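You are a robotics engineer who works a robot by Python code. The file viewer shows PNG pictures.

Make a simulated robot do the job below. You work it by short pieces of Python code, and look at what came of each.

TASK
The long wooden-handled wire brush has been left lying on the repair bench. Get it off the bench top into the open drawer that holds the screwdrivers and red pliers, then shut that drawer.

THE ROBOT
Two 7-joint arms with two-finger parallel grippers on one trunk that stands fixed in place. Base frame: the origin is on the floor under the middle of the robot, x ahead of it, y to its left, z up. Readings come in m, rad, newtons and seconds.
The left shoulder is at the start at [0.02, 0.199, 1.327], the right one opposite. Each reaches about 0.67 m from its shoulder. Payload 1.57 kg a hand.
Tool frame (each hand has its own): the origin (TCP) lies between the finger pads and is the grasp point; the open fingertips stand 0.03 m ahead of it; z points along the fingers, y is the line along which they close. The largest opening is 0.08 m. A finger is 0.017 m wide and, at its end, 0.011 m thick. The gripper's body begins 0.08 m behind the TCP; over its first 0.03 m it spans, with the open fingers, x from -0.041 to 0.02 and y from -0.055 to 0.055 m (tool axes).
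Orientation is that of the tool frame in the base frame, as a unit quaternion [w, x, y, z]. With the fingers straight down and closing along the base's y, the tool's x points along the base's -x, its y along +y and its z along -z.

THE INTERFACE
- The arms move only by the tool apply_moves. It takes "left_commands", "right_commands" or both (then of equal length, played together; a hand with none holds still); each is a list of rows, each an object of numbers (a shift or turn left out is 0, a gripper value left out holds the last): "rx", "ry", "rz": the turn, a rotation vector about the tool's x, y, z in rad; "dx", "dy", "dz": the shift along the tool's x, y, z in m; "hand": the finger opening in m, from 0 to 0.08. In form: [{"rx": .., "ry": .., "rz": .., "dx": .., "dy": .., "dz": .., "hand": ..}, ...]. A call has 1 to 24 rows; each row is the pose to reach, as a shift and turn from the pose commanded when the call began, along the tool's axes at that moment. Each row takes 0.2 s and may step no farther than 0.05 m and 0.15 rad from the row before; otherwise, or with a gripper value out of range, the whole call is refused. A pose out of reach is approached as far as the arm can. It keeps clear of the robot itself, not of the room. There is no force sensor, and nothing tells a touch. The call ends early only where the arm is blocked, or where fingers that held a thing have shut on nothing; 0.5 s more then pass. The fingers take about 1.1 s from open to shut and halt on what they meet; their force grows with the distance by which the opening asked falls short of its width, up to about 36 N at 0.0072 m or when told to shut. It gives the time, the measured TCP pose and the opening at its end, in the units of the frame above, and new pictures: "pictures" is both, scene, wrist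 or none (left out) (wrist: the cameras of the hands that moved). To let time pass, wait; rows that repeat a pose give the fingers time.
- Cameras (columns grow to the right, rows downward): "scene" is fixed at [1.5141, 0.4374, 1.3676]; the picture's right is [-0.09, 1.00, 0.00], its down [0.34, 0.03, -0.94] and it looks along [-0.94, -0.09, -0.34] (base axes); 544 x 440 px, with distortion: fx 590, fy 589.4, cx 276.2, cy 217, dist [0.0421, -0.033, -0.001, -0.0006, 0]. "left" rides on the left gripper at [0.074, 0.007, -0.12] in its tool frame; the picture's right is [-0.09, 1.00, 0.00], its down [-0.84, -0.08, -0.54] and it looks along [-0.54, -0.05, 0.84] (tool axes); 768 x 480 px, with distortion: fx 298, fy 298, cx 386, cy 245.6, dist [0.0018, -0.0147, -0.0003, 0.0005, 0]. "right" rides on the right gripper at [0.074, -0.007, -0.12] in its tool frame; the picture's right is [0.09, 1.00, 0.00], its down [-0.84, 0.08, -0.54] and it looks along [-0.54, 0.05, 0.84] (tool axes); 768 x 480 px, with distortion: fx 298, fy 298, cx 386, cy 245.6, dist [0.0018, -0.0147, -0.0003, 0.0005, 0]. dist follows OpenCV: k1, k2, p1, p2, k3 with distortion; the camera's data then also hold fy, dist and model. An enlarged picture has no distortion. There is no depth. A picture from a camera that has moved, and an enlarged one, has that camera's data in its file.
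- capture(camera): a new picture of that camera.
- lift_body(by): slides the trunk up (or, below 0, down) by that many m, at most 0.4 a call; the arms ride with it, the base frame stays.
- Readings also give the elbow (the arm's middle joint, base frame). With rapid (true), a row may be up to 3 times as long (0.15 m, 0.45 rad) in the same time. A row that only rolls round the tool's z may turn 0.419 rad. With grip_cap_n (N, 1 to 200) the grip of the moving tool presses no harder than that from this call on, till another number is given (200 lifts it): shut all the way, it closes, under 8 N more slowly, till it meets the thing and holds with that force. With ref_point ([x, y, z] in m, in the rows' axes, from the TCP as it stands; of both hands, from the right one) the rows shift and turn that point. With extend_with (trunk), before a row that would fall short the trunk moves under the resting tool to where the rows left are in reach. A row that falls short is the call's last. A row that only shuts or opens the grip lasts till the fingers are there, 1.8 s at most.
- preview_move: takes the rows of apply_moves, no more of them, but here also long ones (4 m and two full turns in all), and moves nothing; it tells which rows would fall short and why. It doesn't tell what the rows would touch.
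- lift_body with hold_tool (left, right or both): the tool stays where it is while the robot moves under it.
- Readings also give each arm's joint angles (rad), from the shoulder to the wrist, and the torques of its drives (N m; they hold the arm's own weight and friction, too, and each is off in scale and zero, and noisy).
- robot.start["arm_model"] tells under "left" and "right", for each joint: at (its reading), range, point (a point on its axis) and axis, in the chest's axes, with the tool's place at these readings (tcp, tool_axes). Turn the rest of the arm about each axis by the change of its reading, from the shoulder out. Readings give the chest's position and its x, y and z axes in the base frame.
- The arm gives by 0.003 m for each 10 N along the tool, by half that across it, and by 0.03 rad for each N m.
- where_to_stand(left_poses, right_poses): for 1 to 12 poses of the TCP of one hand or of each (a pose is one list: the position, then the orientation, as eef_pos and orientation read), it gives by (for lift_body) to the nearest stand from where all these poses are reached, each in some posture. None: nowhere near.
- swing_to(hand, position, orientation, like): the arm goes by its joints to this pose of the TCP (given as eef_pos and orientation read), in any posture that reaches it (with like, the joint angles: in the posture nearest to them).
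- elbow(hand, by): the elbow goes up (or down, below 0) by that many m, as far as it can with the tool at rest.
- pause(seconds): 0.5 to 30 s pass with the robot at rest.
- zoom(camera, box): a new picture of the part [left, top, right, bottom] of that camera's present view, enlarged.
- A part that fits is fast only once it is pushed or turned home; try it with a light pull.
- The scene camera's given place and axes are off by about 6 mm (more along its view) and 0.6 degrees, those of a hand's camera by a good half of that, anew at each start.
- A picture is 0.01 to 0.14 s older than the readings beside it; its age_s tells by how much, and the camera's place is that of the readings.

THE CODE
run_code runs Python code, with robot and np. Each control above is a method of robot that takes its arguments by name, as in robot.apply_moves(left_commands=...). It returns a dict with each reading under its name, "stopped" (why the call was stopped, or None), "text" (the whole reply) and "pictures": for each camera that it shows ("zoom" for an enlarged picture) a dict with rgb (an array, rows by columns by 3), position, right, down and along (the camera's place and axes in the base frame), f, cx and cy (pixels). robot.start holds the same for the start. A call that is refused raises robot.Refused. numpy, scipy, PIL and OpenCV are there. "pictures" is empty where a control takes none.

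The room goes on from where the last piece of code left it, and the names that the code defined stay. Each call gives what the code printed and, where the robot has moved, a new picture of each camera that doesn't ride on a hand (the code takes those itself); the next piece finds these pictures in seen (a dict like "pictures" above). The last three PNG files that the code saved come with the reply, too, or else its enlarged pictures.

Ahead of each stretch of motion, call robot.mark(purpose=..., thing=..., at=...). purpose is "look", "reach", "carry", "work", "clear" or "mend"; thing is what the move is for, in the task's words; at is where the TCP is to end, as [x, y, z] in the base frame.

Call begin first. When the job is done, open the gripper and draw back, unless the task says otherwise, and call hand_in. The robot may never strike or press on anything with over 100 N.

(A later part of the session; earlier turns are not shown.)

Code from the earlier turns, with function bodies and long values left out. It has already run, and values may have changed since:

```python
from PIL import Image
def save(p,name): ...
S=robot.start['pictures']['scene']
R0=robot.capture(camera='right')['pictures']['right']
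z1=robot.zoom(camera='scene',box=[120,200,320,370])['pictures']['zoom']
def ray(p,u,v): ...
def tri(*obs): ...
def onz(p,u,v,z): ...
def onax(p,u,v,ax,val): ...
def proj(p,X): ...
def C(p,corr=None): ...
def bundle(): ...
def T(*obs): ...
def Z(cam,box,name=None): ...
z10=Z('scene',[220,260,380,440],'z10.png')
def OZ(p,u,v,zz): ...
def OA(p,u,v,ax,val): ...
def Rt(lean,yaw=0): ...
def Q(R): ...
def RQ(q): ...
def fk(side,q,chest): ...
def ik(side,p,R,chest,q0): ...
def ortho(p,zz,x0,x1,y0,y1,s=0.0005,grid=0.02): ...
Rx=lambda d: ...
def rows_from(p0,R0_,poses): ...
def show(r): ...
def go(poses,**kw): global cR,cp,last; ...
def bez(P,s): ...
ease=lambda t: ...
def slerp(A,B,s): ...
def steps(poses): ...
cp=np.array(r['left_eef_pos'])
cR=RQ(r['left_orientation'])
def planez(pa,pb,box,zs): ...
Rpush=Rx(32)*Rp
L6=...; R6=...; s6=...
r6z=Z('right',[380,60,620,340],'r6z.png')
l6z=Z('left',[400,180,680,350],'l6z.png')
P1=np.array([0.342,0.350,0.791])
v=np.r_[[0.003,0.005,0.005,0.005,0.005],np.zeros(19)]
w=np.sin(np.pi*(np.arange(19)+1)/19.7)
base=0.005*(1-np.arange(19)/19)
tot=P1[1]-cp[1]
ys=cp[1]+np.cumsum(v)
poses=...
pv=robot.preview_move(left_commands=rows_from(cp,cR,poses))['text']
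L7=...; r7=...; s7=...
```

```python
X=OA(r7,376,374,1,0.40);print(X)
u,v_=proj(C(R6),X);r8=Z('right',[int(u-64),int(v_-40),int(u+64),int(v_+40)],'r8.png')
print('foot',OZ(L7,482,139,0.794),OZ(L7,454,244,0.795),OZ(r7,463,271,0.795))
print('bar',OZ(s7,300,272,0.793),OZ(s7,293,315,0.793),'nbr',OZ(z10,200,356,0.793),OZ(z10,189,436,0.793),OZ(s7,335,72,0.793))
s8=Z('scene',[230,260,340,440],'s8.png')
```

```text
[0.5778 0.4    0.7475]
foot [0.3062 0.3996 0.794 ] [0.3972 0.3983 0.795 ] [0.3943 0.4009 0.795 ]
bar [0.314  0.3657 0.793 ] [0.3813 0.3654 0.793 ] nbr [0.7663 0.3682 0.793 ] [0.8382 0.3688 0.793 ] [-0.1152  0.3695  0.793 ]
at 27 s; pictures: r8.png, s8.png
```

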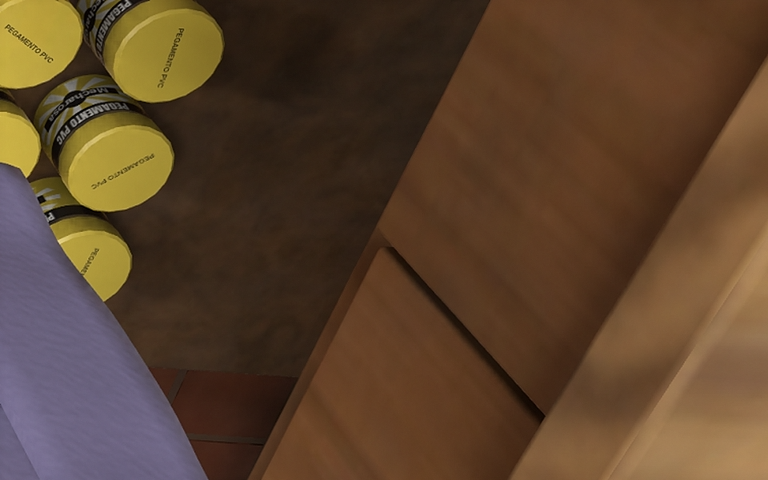

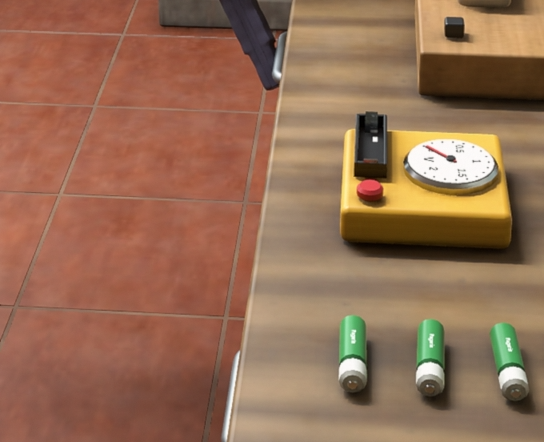

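```python
P2=np.array([0.342,0.3545,0.791])
robot.mark(purpose='work',thing='drawer',at=P2.tolist())
r=go([(cp+(P2-cp)*s,Rpush,None) for s in (0.55,1)],pictures='wrist');L8=r['pictures']['left']
r9=Z('right',[int(u-64),int(v_-40),int(u+64),int(v_+40)],'r9.png')
s9=Z('scene',[230,260,340,440],'s9.png')
```

```text
{'stopped': None, 't': 27.3, 'left_eef_pos': [0.3404, 0.3552, 0.7897], 'left_orientation': [0.247, 0.071, 0.929, 0.268], 'left_finger_gap': 0.0, 'left_joint angles': [0.539, 0.885, -1.426, 1.524, 0.009, -1.115, 1.157], 'left_joint torques': [4.44, 2.92, 3.08, 0.76, -0.56, -0.35, -0.01], 'left_elbow': [0.1119, 0.3679, 1.0918], 'chest position': [0.0001, 0.0008, 1.2369], 'right_eef_pos': [0.3488, 0.018, 1.1003]}
err pos [-0.0016  0.0007 -0.0013] rot [0.0031 0.0031 0.0025]
at 27 s; pictures: scene, r9.png, s9.png
```

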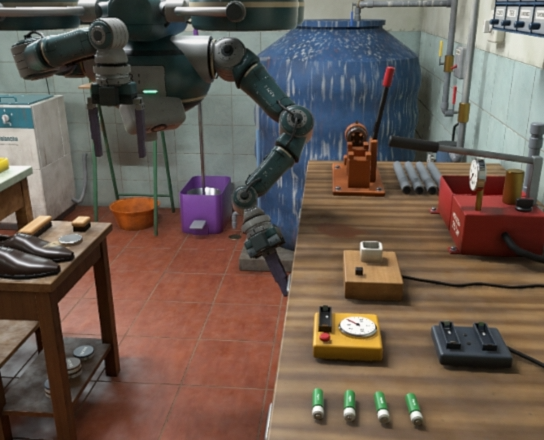

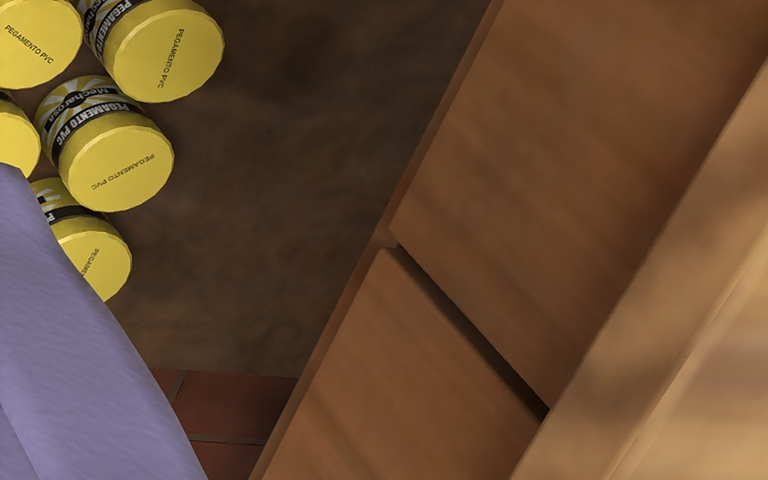

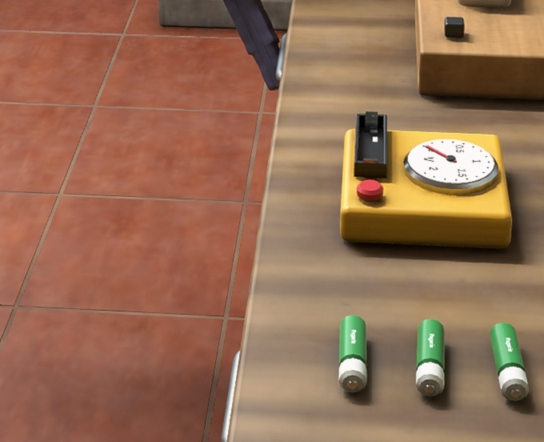

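```python
E=np.array([0.33,0.23,0.885])
n=11
poses=[(bez([cp,cp+[0,-0.07,0.015],E],ease(i/n)),Rpush,0.08*float(np.clip((i-4)/6,0,1))) for i in range(1,n+1)]
pv=robot.preview_move(left_commands=rows_from(cp,cR,poses))['text'];print(pv)
if 'every row is in reach' in pv:
    robot.mark(purpose='clear',thing='drawer',at=E.tolist())
    r=go(poses,pictures='wrist');save(r['pictures']['left'],'l9.png')
    r10=Z('right',[int(u-64),int(v_-40),int(u+64),int(v_+40)],'r10.png')
    Sn=robot.capture(camera='scene')['pictures']['scene']
    Image.fromarray(np.clip(np.abs(Sn['rgb'].astype(int)-S['rgb'].astype(int))*3,0,255).astype('u1')).save('diff.png')
```

```text
every row is in reach
{'stopped': None, 't': 30.0, 'left_eef_pos': [0.328, 0.2311, 0.8855], 'left_orientation': [0.248, 0.071, 0.929, 0.265], 'left_finger_gap': 0.0799, 'left_joint angles': [0.649, 0.721, -1.391, 2.011, 0.094, -1.777, 1.087], 'left_joint torques': [4.48, 1.49, 3.06, 2.32, -0.52, -0.39, 0.01], 'left_elbow': [0.1432, 0.34, 1.0833], 'chest position': [0.0002, 0.0009, 1.2369], 'right_eef_pos': [0.3489, 0.0181, 1.1004]}
err pos [-0.002   0.0011  0.0005] rot [-0.0026  0.0017  0.0005]
at 30 s; pictures: scene, l9.png, r10.png, diff.png
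```

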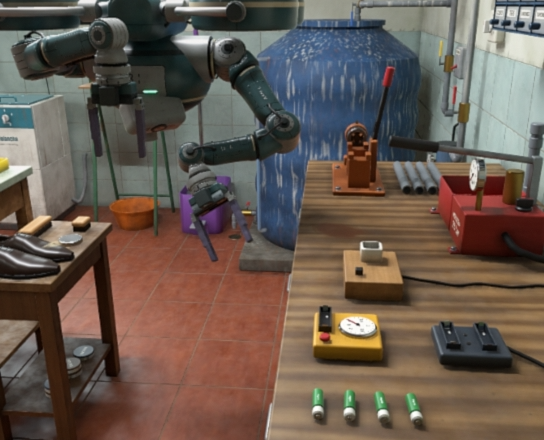

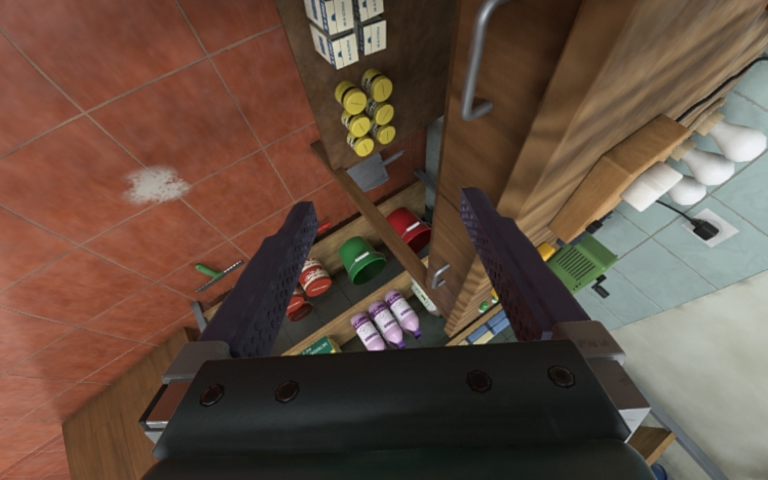

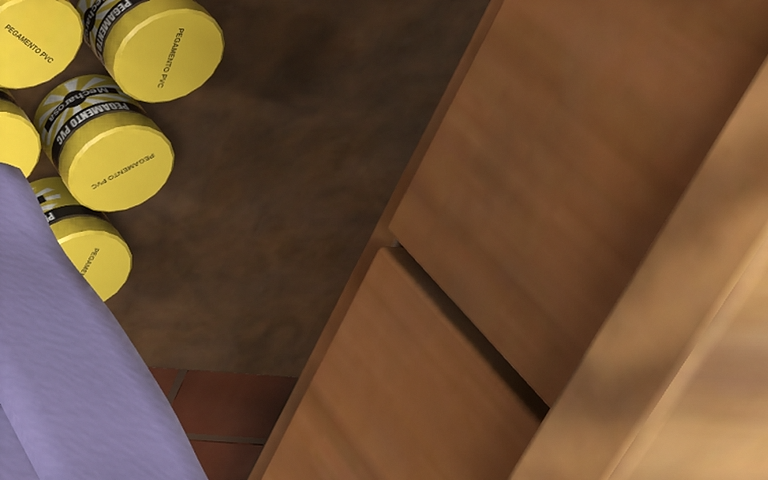

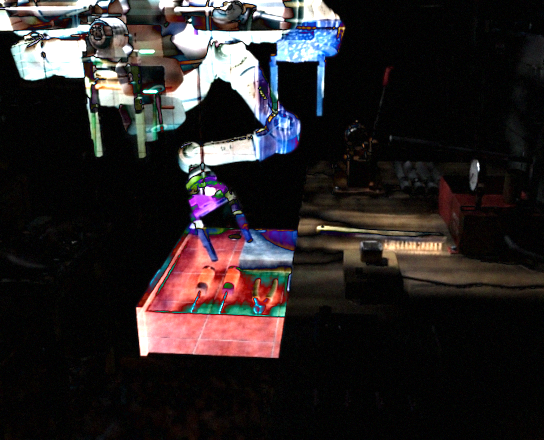

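Request:
hand_in()

```text
Handed in.
```

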